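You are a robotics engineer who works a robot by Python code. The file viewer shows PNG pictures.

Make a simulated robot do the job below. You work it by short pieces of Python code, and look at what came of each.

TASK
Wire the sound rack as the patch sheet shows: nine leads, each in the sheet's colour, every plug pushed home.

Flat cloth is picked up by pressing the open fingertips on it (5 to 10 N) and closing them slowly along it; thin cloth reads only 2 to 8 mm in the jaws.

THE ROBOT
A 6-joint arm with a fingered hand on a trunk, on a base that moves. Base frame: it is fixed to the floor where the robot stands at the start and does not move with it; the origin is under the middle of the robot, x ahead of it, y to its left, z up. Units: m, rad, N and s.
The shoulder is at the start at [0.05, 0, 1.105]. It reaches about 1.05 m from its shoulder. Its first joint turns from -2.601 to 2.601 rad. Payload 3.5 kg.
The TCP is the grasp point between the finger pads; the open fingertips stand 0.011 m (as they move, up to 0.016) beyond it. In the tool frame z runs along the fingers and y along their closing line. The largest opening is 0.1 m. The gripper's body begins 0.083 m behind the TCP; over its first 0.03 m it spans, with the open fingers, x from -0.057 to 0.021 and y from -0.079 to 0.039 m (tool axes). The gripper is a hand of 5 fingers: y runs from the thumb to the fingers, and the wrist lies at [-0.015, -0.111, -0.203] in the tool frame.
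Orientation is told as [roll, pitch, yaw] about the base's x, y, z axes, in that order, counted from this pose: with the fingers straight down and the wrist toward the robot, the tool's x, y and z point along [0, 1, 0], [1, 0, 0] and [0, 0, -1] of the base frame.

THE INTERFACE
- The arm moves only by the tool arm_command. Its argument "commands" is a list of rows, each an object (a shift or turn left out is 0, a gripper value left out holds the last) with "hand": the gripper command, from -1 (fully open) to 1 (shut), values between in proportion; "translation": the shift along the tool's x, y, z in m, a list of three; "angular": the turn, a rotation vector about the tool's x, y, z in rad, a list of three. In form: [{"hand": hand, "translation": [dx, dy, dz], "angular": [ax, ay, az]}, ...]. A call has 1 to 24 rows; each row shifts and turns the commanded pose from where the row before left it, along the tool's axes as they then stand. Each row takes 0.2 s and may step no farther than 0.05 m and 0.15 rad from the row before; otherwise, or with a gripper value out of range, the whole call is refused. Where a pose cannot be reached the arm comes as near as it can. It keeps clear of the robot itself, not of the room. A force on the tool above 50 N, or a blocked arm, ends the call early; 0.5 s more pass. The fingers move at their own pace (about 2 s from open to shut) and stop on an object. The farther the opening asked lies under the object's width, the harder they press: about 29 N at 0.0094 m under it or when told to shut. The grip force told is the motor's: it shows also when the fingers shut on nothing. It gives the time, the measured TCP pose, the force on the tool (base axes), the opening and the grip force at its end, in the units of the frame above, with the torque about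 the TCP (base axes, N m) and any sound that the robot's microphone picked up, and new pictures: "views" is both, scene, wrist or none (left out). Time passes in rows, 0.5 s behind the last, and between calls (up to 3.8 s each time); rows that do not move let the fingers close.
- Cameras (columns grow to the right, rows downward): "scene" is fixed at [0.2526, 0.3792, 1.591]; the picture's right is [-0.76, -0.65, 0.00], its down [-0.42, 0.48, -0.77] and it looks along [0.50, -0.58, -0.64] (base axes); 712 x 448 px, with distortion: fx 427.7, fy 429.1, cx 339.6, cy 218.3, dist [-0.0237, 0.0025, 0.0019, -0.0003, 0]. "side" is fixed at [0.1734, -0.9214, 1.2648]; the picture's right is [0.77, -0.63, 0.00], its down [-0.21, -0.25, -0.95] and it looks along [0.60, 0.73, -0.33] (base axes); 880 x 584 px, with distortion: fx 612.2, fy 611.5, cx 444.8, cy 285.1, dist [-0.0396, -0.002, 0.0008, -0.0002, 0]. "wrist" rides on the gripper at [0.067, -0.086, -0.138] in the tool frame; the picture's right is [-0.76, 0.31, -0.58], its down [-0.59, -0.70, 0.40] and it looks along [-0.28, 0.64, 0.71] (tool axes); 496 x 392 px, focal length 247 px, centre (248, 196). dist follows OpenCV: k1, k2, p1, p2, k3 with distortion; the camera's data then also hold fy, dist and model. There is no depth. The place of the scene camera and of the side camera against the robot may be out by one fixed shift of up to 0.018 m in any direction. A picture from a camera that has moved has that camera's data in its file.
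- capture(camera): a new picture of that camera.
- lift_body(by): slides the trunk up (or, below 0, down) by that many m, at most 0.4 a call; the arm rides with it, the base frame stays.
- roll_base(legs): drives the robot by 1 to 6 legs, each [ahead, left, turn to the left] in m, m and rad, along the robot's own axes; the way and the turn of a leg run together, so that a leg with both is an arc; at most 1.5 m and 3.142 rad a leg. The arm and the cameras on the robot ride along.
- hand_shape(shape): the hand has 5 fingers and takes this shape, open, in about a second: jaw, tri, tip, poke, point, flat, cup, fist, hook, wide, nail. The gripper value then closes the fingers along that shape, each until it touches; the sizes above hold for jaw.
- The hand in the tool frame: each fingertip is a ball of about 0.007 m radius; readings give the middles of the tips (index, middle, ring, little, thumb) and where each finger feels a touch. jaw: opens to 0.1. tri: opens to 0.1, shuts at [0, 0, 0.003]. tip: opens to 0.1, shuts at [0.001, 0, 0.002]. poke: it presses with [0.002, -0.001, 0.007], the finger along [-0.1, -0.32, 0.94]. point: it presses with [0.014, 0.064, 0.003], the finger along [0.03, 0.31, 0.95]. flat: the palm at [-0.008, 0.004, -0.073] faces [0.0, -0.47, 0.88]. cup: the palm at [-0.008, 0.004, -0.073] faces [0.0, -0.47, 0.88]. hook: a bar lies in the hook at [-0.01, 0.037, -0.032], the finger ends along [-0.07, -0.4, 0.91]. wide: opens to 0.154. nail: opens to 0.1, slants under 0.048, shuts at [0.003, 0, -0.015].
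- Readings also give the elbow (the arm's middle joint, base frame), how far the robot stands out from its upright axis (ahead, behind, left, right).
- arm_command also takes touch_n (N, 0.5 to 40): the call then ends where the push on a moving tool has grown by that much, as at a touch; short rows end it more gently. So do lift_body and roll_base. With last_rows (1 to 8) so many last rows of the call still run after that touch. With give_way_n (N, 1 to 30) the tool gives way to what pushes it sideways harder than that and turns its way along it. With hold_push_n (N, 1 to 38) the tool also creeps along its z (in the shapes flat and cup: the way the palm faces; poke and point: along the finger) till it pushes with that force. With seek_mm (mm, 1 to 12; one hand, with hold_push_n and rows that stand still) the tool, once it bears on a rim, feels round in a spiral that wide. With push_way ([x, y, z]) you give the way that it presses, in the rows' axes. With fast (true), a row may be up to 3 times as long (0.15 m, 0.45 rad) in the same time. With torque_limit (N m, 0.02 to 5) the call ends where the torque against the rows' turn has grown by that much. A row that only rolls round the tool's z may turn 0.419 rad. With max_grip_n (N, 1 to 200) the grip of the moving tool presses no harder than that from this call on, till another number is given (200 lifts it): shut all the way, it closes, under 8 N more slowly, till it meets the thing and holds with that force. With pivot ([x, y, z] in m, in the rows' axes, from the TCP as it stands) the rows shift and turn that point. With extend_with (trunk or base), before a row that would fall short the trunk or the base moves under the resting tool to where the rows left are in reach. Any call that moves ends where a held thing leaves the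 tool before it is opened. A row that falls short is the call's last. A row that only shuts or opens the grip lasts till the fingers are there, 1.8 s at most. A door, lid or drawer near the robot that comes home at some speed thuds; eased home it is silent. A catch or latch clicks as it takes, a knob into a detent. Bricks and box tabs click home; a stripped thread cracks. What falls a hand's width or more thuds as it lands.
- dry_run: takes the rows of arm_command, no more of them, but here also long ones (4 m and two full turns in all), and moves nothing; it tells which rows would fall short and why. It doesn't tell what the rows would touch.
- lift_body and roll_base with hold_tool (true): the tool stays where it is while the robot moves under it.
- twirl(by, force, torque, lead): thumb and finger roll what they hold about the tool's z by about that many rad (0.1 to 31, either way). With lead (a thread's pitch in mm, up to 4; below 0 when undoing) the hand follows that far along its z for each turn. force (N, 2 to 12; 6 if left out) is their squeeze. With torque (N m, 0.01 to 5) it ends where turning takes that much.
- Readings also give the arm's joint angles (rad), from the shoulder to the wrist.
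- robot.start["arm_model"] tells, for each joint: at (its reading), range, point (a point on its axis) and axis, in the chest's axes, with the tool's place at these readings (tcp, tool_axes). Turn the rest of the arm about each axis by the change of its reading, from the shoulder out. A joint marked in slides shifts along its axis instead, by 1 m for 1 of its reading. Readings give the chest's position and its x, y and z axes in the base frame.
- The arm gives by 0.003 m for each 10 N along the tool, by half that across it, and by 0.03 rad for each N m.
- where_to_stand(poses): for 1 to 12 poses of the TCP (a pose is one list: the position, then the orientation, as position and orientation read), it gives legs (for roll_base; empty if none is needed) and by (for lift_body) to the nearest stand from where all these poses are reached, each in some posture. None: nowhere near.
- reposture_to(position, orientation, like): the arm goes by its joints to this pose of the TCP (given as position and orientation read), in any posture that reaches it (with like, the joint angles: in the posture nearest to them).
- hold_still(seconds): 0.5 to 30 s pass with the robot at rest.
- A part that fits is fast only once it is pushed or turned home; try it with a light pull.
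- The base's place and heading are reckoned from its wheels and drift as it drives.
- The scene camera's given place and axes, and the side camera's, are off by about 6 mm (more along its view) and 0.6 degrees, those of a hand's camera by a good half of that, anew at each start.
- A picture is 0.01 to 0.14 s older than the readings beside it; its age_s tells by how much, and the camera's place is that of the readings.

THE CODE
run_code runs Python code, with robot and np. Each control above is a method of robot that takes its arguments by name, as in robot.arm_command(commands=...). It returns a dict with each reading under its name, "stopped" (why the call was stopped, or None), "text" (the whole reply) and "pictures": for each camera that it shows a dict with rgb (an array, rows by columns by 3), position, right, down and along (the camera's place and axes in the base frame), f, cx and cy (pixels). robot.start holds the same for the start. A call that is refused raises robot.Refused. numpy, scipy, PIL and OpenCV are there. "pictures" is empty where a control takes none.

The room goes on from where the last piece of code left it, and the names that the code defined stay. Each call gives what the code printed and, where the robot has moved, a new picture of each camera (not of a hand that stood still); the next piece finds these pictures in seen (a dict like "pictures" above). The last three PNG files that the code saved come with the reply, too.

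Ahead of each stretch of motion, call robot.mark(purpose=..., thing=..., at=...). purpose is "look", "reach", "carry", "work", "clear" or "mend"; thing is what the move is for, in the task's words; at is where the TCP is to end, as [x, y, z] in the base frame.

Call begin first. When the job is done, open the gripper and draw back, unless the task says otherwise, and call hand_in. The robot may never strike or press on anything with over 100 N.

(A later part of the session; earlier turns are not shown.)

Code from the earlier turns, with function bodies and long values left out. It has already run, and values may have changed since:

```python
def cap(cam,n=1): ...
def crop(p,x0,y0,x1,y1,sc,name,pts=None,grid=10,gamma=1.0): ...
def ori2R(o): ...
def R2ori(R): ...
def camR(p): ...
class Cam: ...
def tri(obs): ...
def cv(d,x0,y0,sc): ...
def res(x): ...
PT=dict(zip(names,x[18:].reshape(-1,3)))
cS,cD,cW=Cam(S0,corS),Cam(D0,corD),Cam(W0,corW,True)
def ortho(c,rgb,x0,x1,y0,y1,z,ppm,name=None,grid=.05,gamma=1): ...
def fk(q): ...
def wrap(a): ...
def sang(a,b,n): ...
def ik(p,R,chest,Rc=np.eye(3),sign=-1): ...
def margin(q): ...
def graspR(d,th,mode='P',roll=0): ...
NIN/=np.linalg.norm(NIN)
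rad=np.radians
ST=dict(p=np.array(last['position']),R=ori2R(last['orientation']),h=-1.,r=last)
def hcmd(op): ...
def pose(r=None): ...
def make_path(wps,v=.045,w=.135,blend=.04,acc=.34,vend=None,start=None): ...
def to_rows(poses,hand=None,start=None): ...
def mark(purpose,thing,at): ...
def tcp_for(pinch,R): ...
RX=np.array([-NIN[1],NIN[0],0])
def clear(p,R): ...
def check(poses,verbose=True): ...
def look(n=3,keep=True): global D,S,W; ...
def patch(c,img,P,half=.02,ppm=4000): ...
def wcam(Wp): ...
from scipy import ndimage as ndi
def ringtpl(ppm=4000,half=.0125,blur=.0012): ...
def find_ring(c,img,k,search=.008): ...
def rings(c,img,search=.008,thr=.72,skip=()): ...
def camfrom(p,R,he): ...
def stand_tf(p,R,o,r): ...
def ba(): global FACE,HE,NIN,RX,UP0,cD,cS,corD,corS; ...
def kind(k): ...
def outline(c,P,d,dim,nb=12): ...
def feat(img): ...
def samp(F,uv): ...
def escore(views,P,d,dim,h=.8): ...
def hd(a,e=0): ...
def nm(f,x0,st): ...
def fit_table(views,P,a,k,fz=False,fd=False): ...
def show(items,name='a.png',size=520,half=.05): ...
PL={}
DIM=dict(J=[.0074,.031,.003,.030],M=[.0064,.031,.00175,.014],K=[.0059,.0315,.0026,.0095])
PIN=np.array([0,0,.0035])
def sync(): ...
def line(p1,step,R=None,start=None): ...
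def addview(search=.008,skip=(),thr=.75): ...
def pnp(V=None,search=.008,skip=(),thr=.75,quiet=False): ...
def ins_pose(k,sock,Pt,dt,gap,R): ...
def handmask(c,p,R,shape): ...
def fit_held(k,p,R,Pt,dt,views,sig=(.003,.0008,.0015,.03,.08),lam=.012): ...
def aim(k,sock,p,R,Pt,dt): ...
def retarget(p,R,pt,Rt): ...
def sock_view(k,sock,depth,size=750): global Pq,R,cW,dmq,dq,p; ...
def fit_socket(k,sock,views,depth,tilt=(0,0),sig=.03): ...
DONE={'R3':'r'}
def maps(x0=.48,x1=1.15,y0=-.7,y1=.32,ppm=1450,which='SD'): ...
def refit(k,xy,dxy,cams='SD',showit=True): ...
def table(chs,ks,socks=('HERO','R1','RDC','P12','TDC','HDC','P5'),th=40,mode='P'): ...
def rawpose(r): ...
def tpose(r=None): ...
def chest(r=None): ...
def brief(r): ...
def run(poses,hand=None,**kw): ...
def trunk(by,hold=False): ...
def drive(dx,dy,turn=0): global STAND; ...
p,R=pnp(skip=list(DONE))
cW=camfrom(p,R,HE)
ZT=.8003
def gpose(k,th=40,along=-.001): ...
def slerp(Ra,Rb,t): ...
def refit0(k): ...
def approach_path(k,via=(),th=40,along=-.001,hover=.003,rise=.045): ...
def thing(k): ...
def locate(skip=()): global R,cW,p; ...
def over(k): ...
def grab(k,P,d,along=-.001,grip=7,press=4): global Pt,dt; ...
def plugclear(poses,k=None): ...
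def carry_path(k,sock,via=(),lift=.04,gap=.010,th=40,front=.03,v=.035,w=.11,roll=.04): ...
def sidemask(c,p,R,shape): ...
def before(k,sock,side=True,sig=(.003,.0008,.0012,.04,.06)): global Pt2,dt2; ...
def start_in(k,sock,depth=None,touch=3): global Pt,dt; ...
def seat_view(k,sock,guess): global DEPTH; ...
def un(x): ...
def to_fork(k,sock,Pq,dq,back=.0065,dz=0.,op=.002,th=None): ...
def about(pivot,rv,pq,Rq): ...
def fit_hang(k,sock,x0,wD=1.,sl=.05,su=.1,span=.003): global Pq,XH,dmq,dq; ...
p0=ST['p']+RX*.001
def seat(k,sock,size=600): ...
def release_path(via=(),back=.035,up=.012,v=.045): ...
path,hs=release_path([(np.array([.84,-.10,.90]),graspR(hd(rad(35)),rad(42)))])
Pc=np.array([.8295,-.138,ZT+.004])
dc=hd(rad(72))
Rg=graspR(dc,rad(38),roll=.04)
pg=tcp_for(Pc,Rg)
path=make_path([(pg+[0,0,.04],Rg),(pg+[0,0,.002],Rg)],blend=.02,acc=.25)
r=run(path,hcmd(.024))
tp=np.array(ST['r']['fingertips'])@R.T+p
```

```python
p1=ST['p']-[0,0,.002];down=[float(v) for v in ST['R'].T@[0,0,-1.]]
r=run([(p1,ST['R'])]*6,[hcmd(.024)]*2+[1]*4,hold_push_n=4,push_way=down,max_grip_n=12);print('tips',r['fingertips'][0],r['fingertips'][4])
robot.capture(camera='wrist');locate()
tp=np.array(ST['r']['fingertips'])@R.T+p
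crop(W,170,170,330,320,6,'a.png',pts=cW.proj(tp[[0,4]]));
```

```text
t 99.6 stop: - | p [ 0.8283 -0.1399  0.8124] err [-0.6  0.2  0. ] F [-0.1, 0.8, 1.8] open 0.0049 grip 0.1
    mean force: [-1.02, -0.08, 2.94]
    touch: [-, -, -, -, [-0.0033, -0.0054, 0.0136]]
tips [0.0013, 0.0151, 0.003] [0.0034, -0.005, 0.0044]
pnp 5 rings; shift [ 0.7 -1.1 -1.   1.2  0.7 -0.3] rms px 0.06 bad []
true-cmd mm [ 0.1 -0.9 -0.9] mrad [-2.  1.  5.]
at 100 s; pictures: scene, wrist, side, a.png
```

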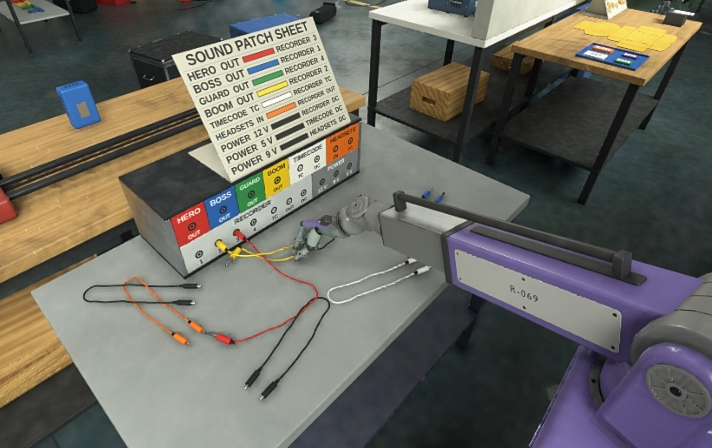

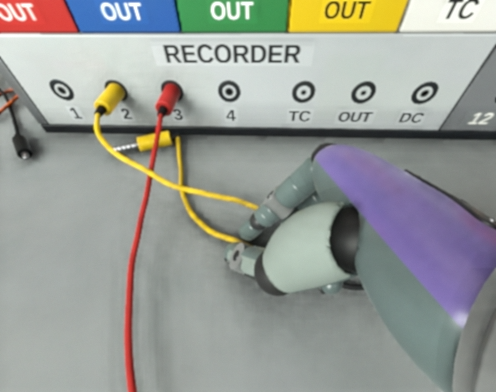

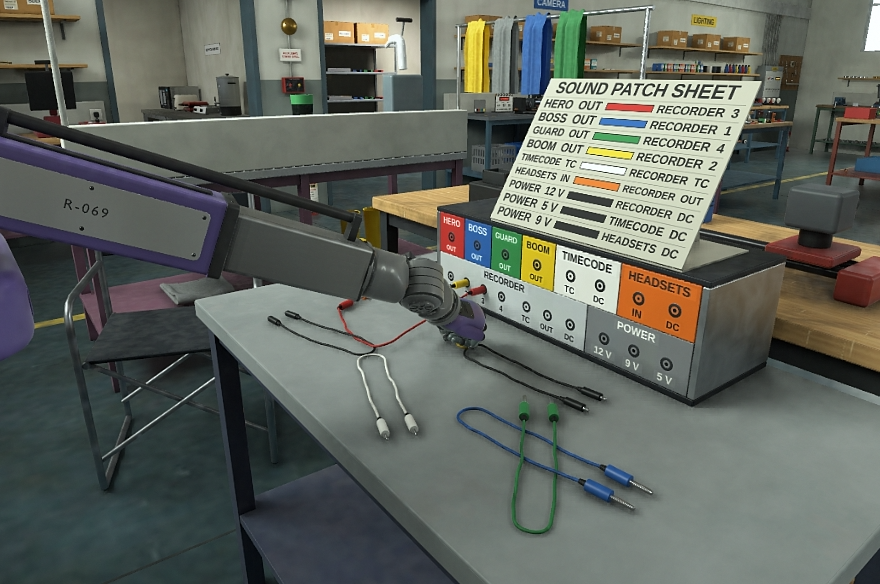

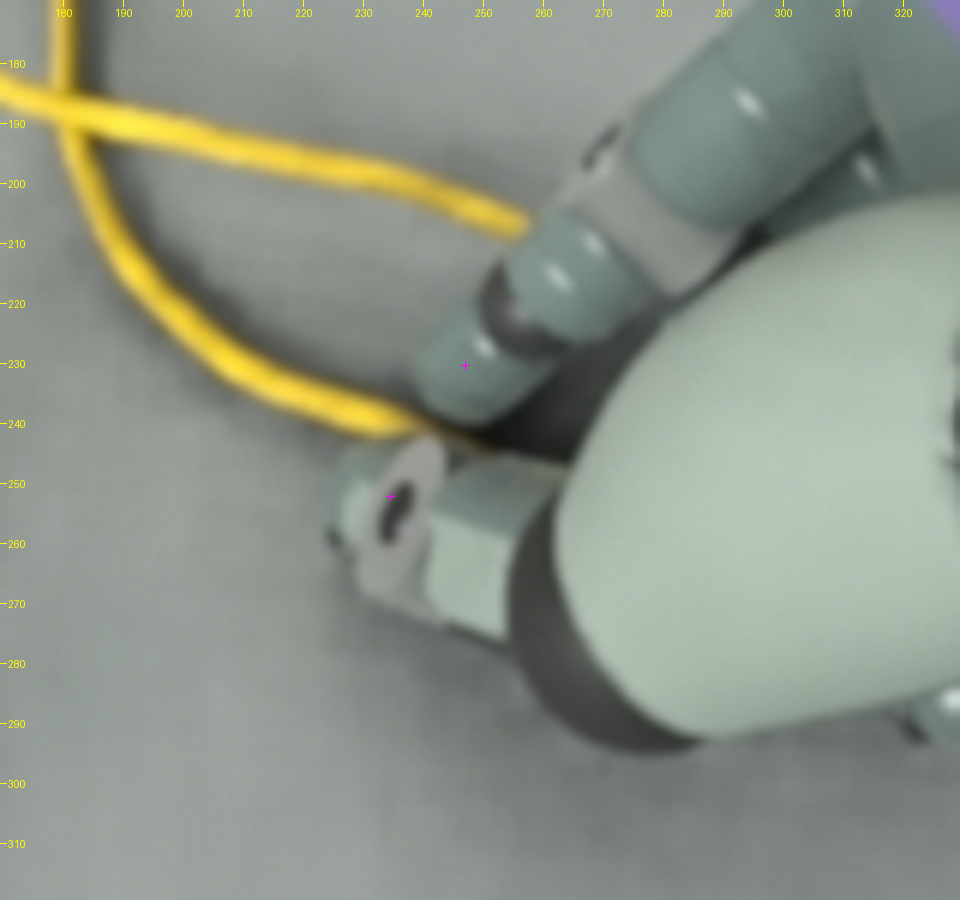

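```python
ST['p'],ST['R']=p-[0,0,.0005],R.copy()
p1=np.array([.742,-.185,ST['p'][2]+.0008])
path=make_path([(ST['p']+[-.03,-.005,.0008],ST['R']),(p1,ST['R'])],v=.012,blend=.02);check(path)
mark('mend','yellow lead, cord of the second plug',p1)
r=run(path)
locate()
ortho(cS,S['rgb'],.62,1.0,-.5,.1,ZT+.003,2400,'a.png');ortho(cD,D['rgb'],.62,1.0,-.5,.1,ZT+.003,2400,'b.png');crop(W,60,60,360,330,4,'c.png');
```

```text
11 rows; margin 0.496 (joint 1, row 10) max step [0.02 0.01 0.   0.01 0.01 0.01 0.02] end [ 0.39  1.16  0.    0.11  0.95 -0.72 -0.44] | table 0.014 (0, 10) rack 0.108 (0, 2)
t 102.5 stop: - | p [ 0.74   -0.1841  0.8105] err [-2.   0.9 -1.2] F [1.3, -0.2, 1.0] open 0.0051 grip 0.0
    touch: [-, -, -, -, [-0.0033, -0.0071, 0.0123]]
pnp 6 rings; shift [ 1.4 -0.8  0.3  0.5  1.2 -0.3] rms px 0.05 bad []
true-cmd mm [-0.7  0.1 -1. ] mrad [-0. -3. -0.]
at 103 s; pictures: scene, wrist, side, a.png, b.png, c.png
```

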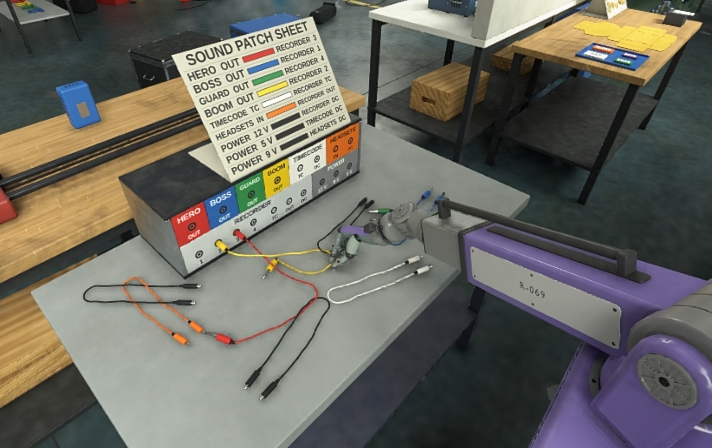

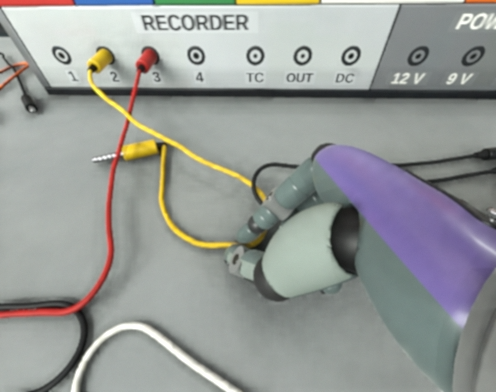

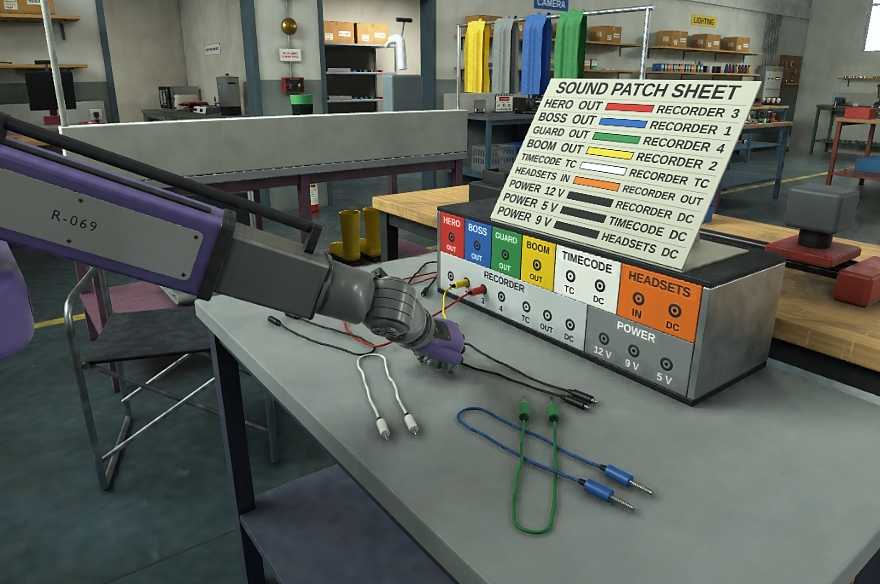

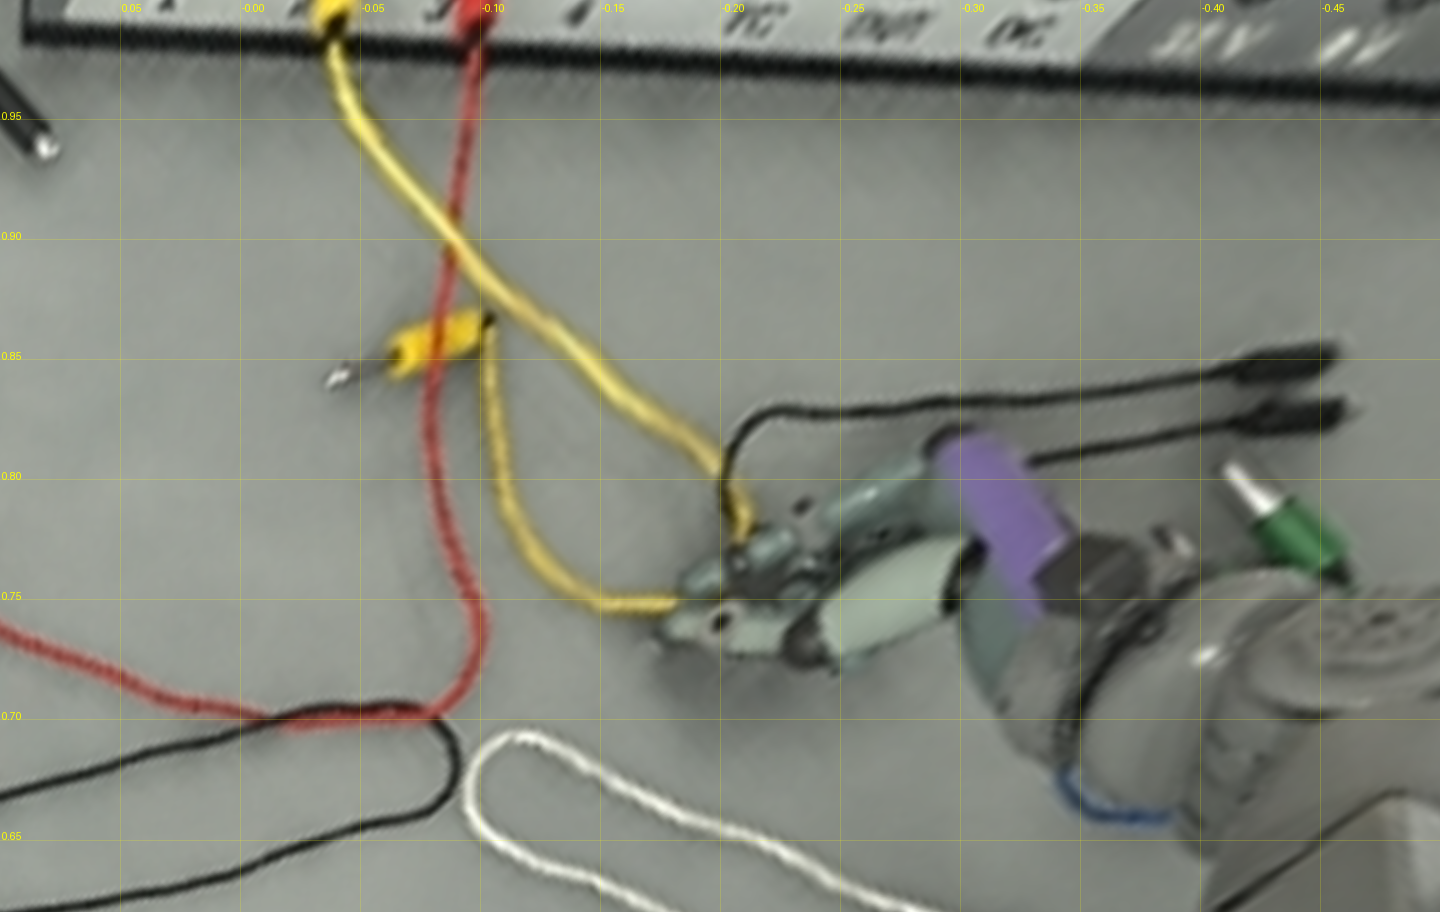

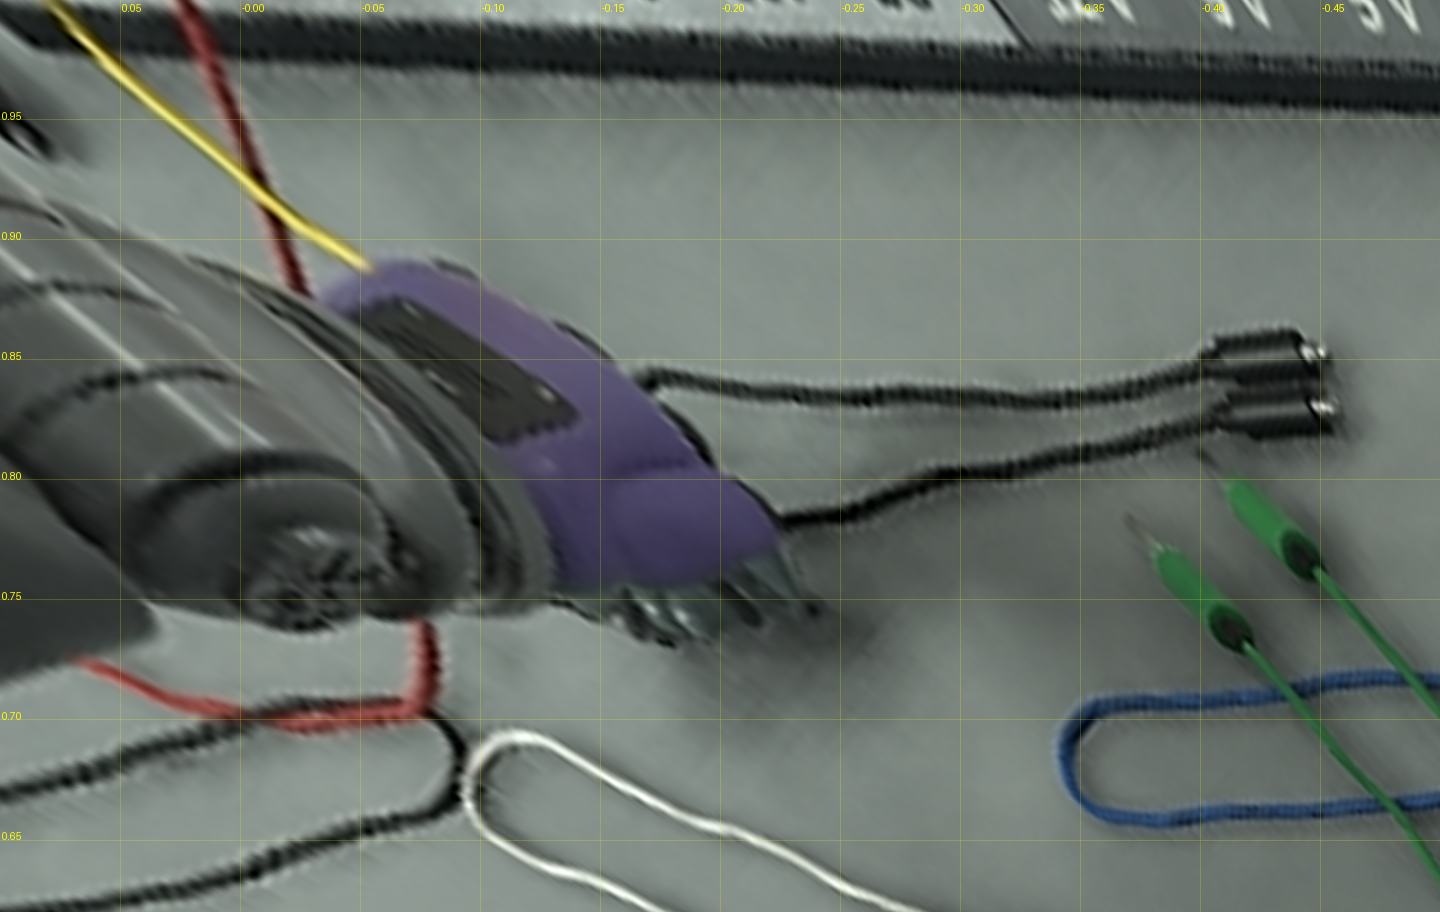

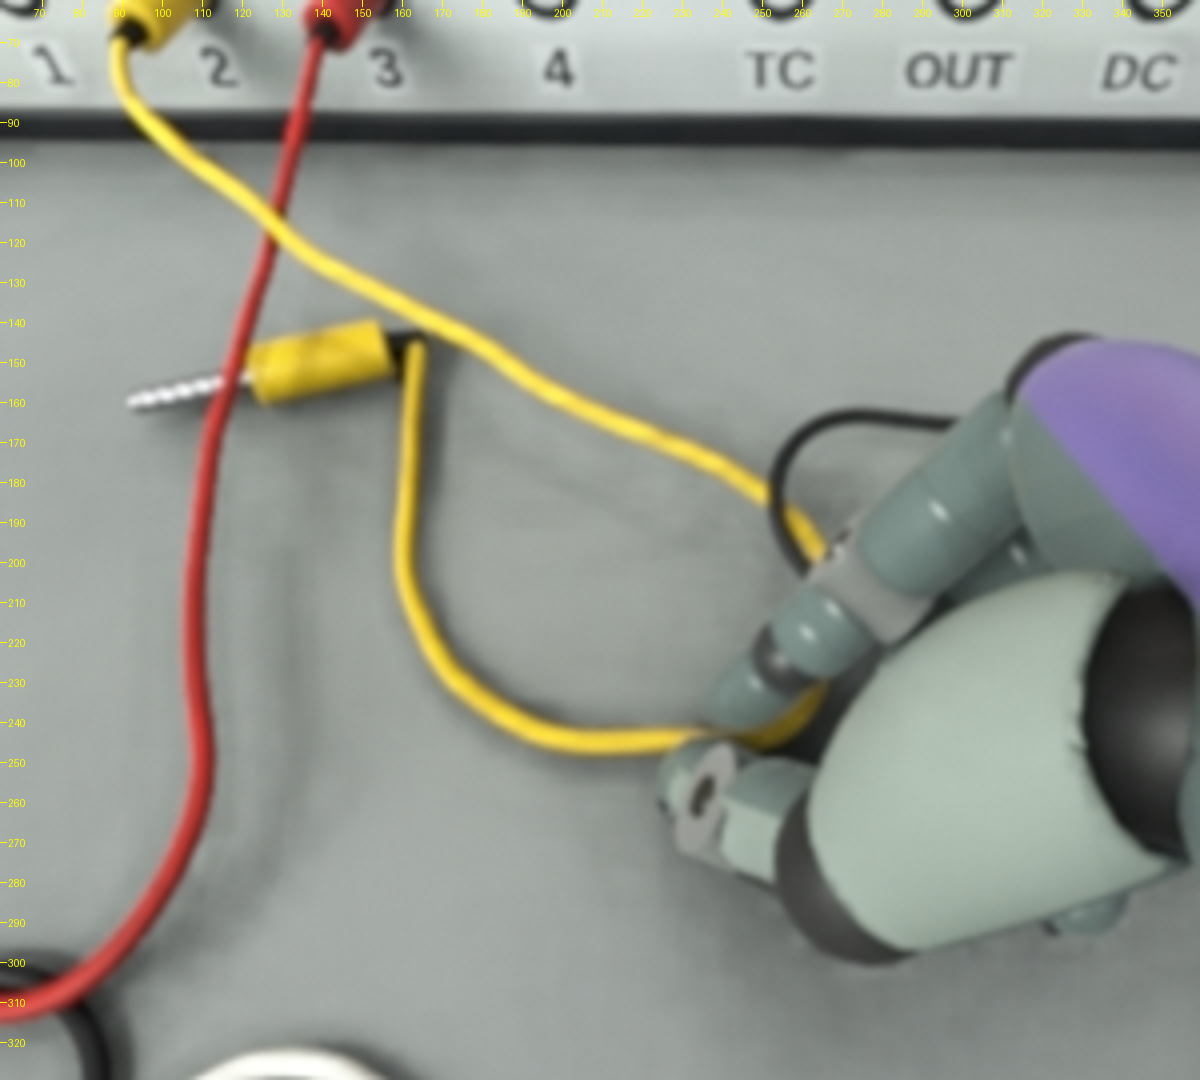

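```python
p1=np.array([.712,-.255,ST['p'][2]+.0003])
path=make_path([(p1,ST['R'])],v=.012);check(path)
mark('mend','yellow lead, cord of the second plug',p1)
r=run(path)
locate()
ortho(cS,S['rgb'],.58,1.0,-.55,.05,ZT+.003,2400,'a.png');ortho(cD,D['rgb'],.58,1.0,-.55,.05,ZT+.003,2400,'b.png');crop(W,60,60,360,330,4,'c.png');
```

```text
9 rows; margin 0.496 (joint 1, row 0) max step [0.02 0.   0.   0.   0.   0.02 0.02] end [ 0.53  1.16  0.    0.11  0.96 -0.83 -0.54] | table 0.014 (0, 10) rack 0.191 (0, 2)
t 106.3 stop: - | p [ 0.7131 -0.2516  0.8115] err [ 1.1  3.4 -0.5] F [-0.1, -0.1, 0.7] open 0.0 grip 11.7
pnp 7 rings; shift [-0.5 -1.5 -0.5  0.4  0.7  0.3] rms px 0.05 bad []
true-cmd mm [ 0.6  1.9 -1.1] mrad [-1. -2. -1.]
at 106 s; pictures: scene, wrist, side, a.png, b.png, c.png
```

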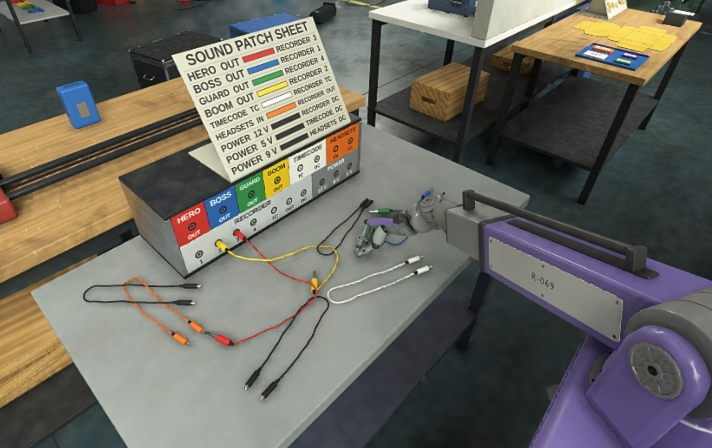

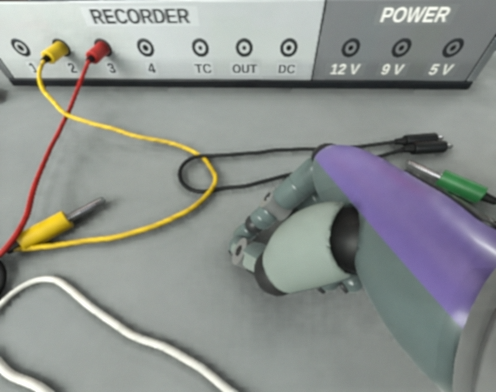

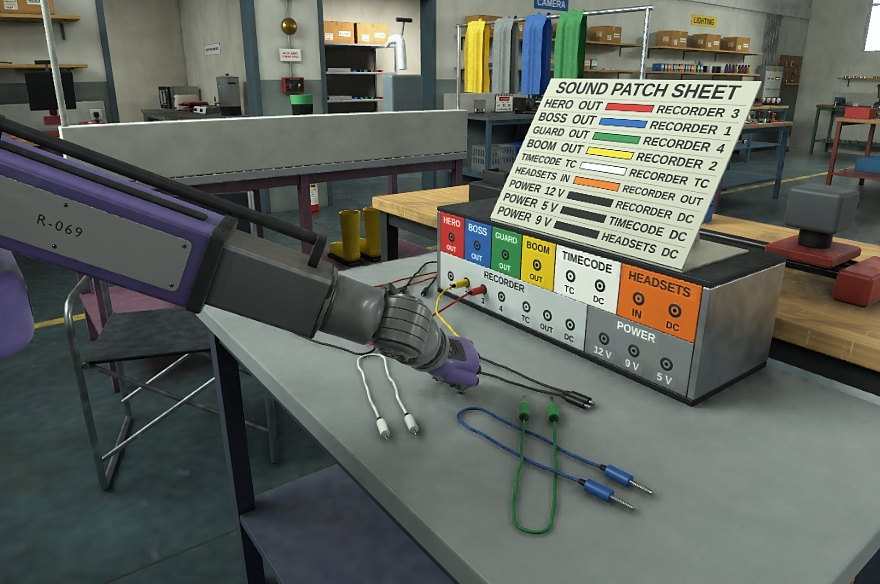

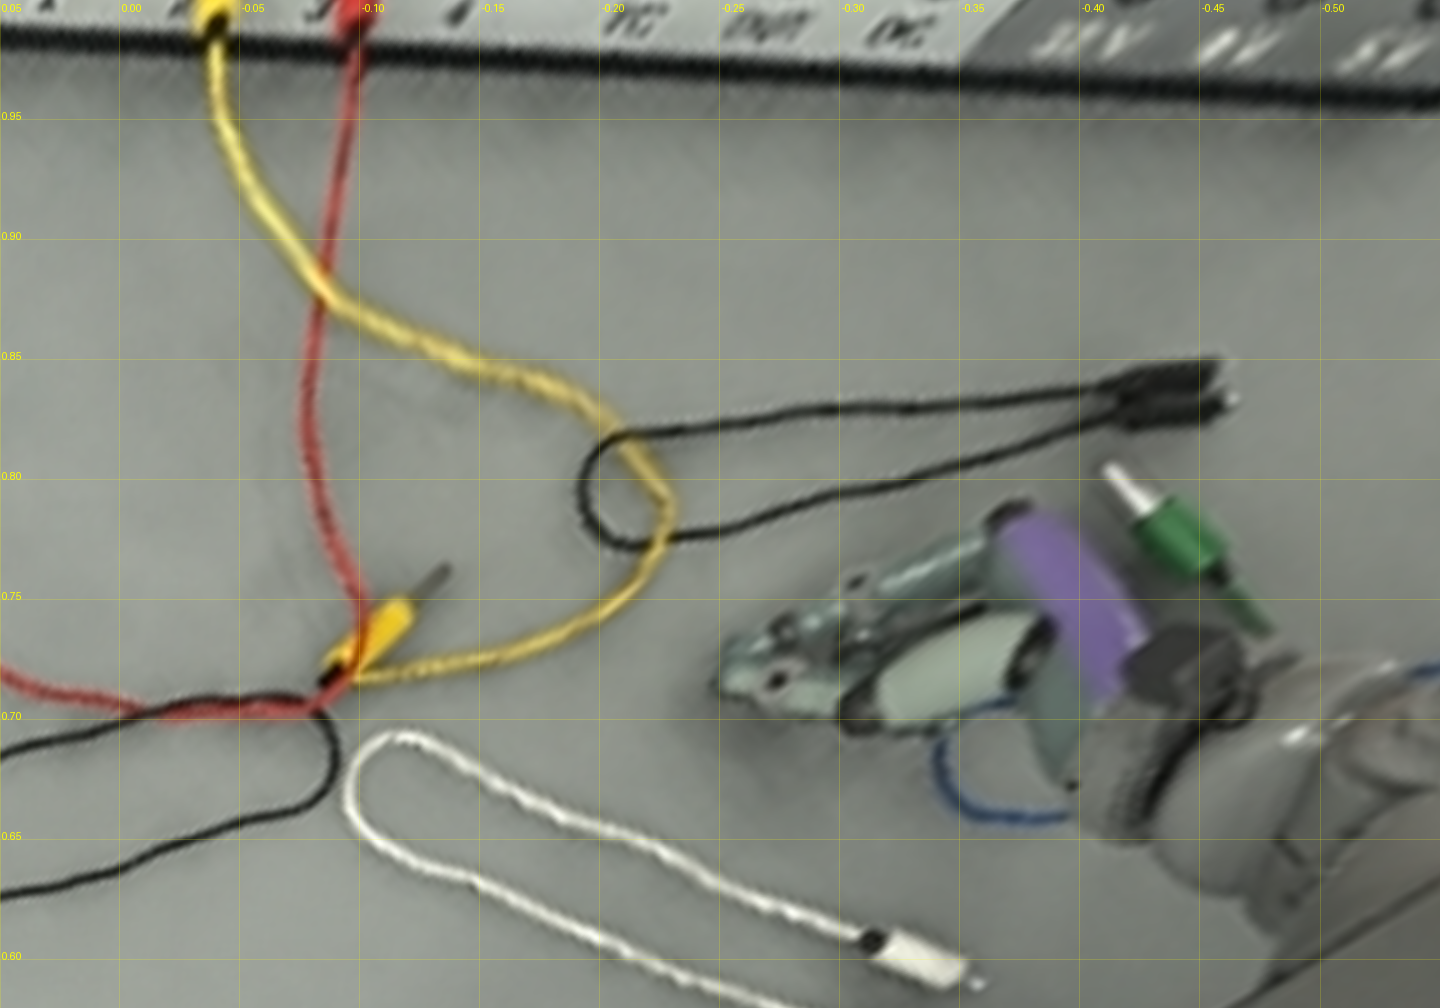

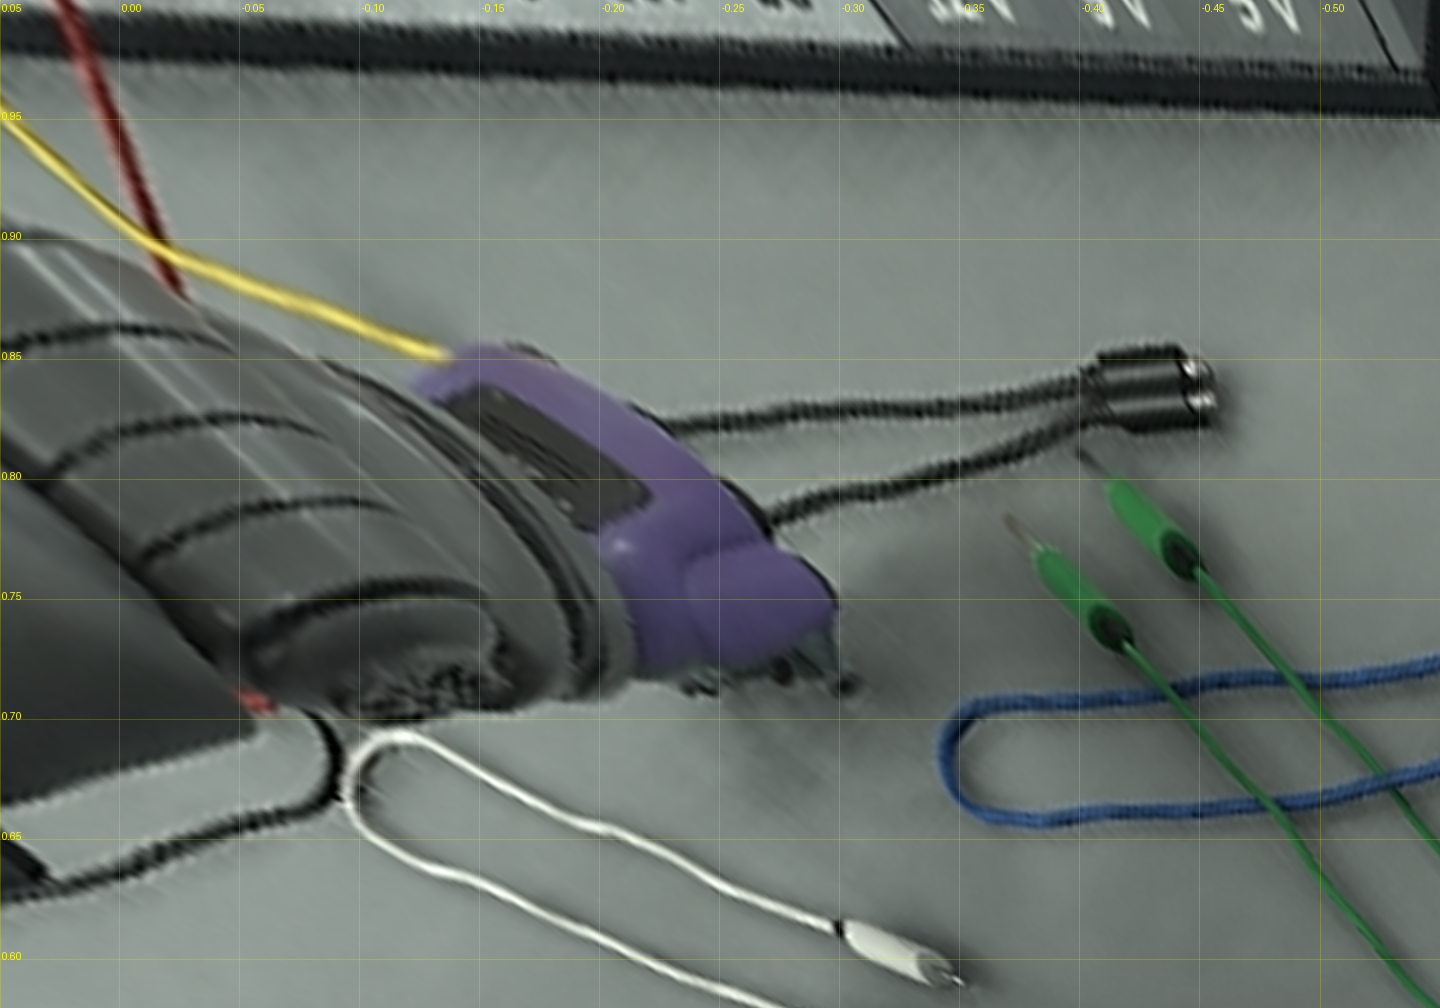

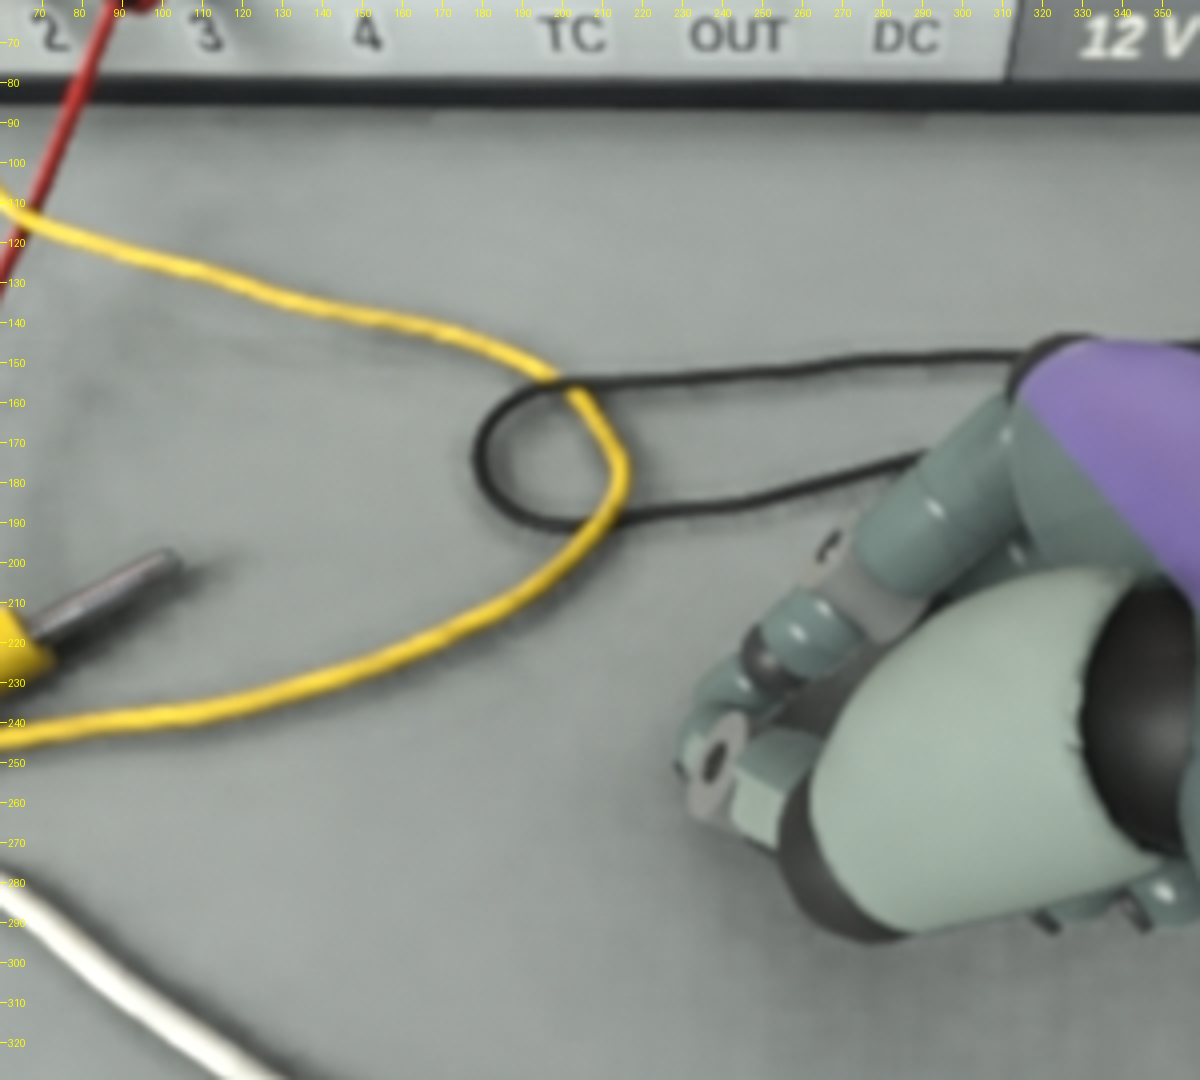

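```python
it=refit('y2',(.733,-.104),(.7,-.7),'SW');show(it,size=600)
def cmask(img,col):
    f=img.astype(np.float32);r_,g_,b_=f[...,0],f[...,1],f[...,2];sm=f.sum(2)+30
    v=dict(r=(r_-g_)/sm-.06,y=np.minimum((g_-b_)/sm-.04,.14-(r_-g_)/sm),g=(g_-np.maximum(r_,b_))/sm-.035,b=(b_-r_)/sm-.05,o=np.minimum((r_-g_)/sm-.06,(g_-b_)/sm-.04))[col]
    return v
def carve(col,cams,x0,x1,y0,y1,zmax=.06,step=.001):
    G=np.stack(np.meshgrid(np.arange(x0,x1,step),np.arange(y0,y1,step),ZT+np.arange(.002,zmax,step),indexing='ij'),-1).reshape(-1,3);sc=np.full(len(G),9.)
    for c,im in cams:
        uv=c.proj(G);sc=np.minimum(sc,ndi.map_coordinates(cmask(im['f32'],col),[uv[:,1],uv[:,0]],order=1,cval=-1))
    return G[sc>.01]
G=carve('r',[(cS,S),(cW,W)],.69,.82,-.13,-.05,.045)
for x_ in np.arange(.70,.82,.01):
    m=np.abs(G[:,0]-x_)<.002
    if m.any(): print(round(x_,2),G[m].mean(0)[1:]-[0,ZT],m.sum())
for th in(35,40,45):
    pg,Rg=gpose('y2',th,.004)
    for dz in(0,-.06,-.1): print(th,dz,ik(pg,Rg,chest()[0]+[0,0,dz],chest()[1]).round(2))
```

```text
y2 [ 0.7293 -0.1008  0.8077] [ 0.7105 -0.7037  0.    ]
0.71 [-0.0867  0.0135] 233
0.72 [-0.0933  0.0119] 510
0.73 [-0.0967  0.0144] 259
0.74 [-0.0911  0.0185] 110
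0.75 [-0.0854  0.0195] 104
0.76 [-0.081   0.0189] 109
0.77 [-0.0775  0.0185] 94
0.78 [-0.0745  0.0185] 84
0.79 [-0.0723  0.0189] 88
0.8 [-0.0704  0.0194] 100
0.81 [-0.0683  0.02  ] 100
35 0 [-0.23  1.22  0.    0.18 -0.77 -1.57  2.95]
35 -0.06 [-0.23  1.31  0.    0.17 -0.77 -1.63  2.89]
35 -0.1 [-0.23  1.37  0.    0.16 -0.77 -1.67  2.84]
40 0 [-0.25  1.2   0.    0.18 -0.83 -1.56  3.03]
40 -0.06 [-0.25  1.29  0.    0.16 -0.83 -1.61  2.96]
40 -0.1 [-0.25  1.35  0.    0.15 -0.83 -1.65  2.92]
45 0 [-0.27  1.18  0.    0.18 -0.89 -1.55  3.11]
45 -0.06 [-0.27  1.27  0.    0.16 -0.89 -1.6   3.04]
45 -0.1 [-0.27  1.33  0.    0.15 -0.9  -1.64  2.99]
at 106 s; pictures: a.png
```

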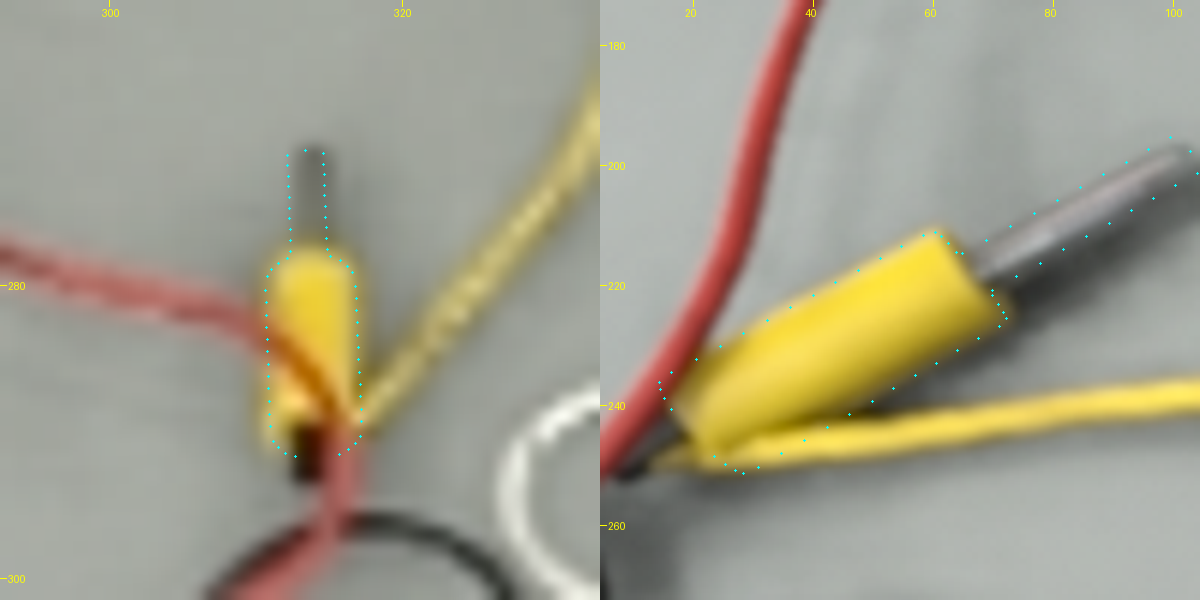

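```python
ST['p'],ST['R']=p.copy(),R.copy()
P,d=PL['y2'];pg,Rg=gpose('y2',36,.004)
pa=pg+d*.024
path=make_path([(ST['p']+[0,0,.05],ST['R']),([.77,-.19,.90],slerp(ST['R'],Rg,.55)),(pa+[0,0,.045],Rg),(pa+[0,0,.004],Rg)],blend=.025,acc=.25)
check(path);plugclear(path)
print(robot.dry_run(commands=to_rows(make_path([([.77,-.19,.90],slerp(ST['R'],Rg,.55)),(pa+[0,0,.004],Rg),(pg,Rg)],v=.049,w=.149,acc=1))[:24])['text'][:200])
```

```text
21 rows; margin 0.070 (joint 6, row 20) max step [0.06 0.03 0.   0.02 0.36 0.13 0.45] end [-0.2   1.23  0.    0.2  -0.79 -1.55  2.93] | table 0.021 (20, 11) rack 0.164 (19, 16)
gap to seated plugs 0.157, pin to rack 9.000
every row is in reach
fingertips at the last pose, as now bent (base frame): [[0.727, -0.112, 0.813], [0.718, -0.075, 0.837], [0.708, -0.054, 0.845], [0.698, -0.048, 0.845], [0.733, -0.105, 0.814]]
at 106 s; pictures: scene, wrist, side
```

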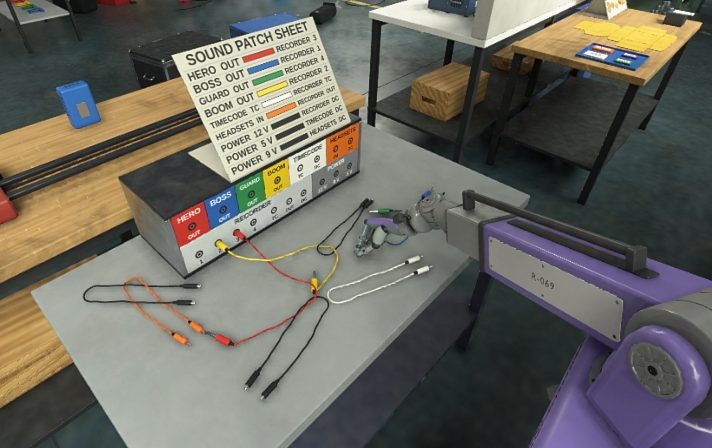

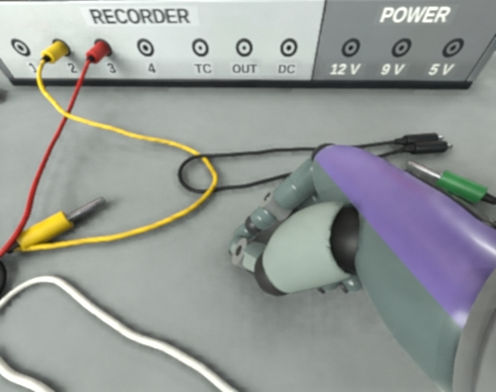

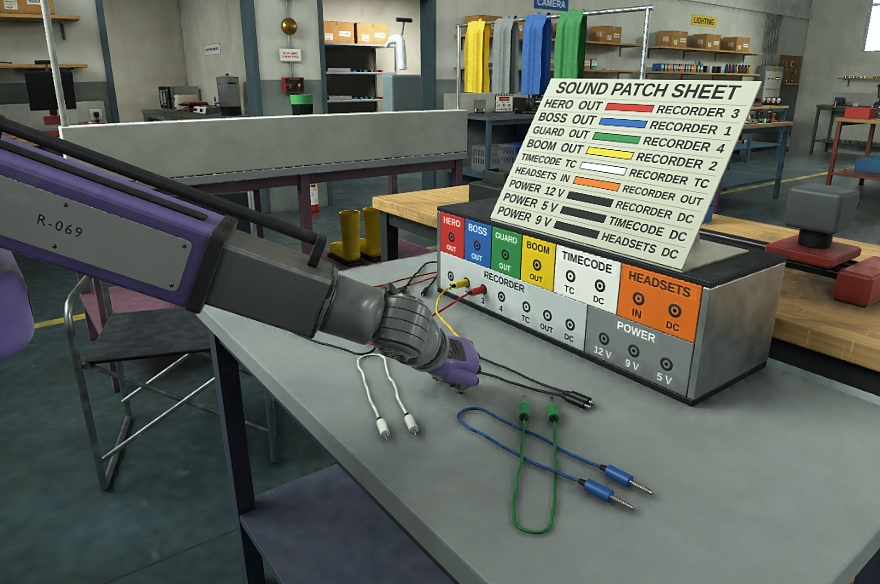

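```python
mark('reach',thing('y2'),pg)
r=run(path,hcmd(.024),max_grip_n=200);Ps,ds=over('y2')
crop(W,150,150,350,350,5,'b.png');
```

```text
t 111.6 stop: - | p [ 0.7469 -0.1201  0.8164] err [-0.7 -0.9 -0. ] F [0.0, -0.4, 0.2] open 0.0269 grip 0.2
no rings
true-cmd mm [-0.7 -0.9 -0. ] mrad [-0.  1. -3.]
planned plug from pinch along/left/up mm [-28.1   1.2  -5.9] turn -0.0
seen plug from pinch along/left/up mm [-27.2   1.2  -5.9] turn -0.055
at 112 s; pictures: scene, wrist, side, a.png, b.png
```

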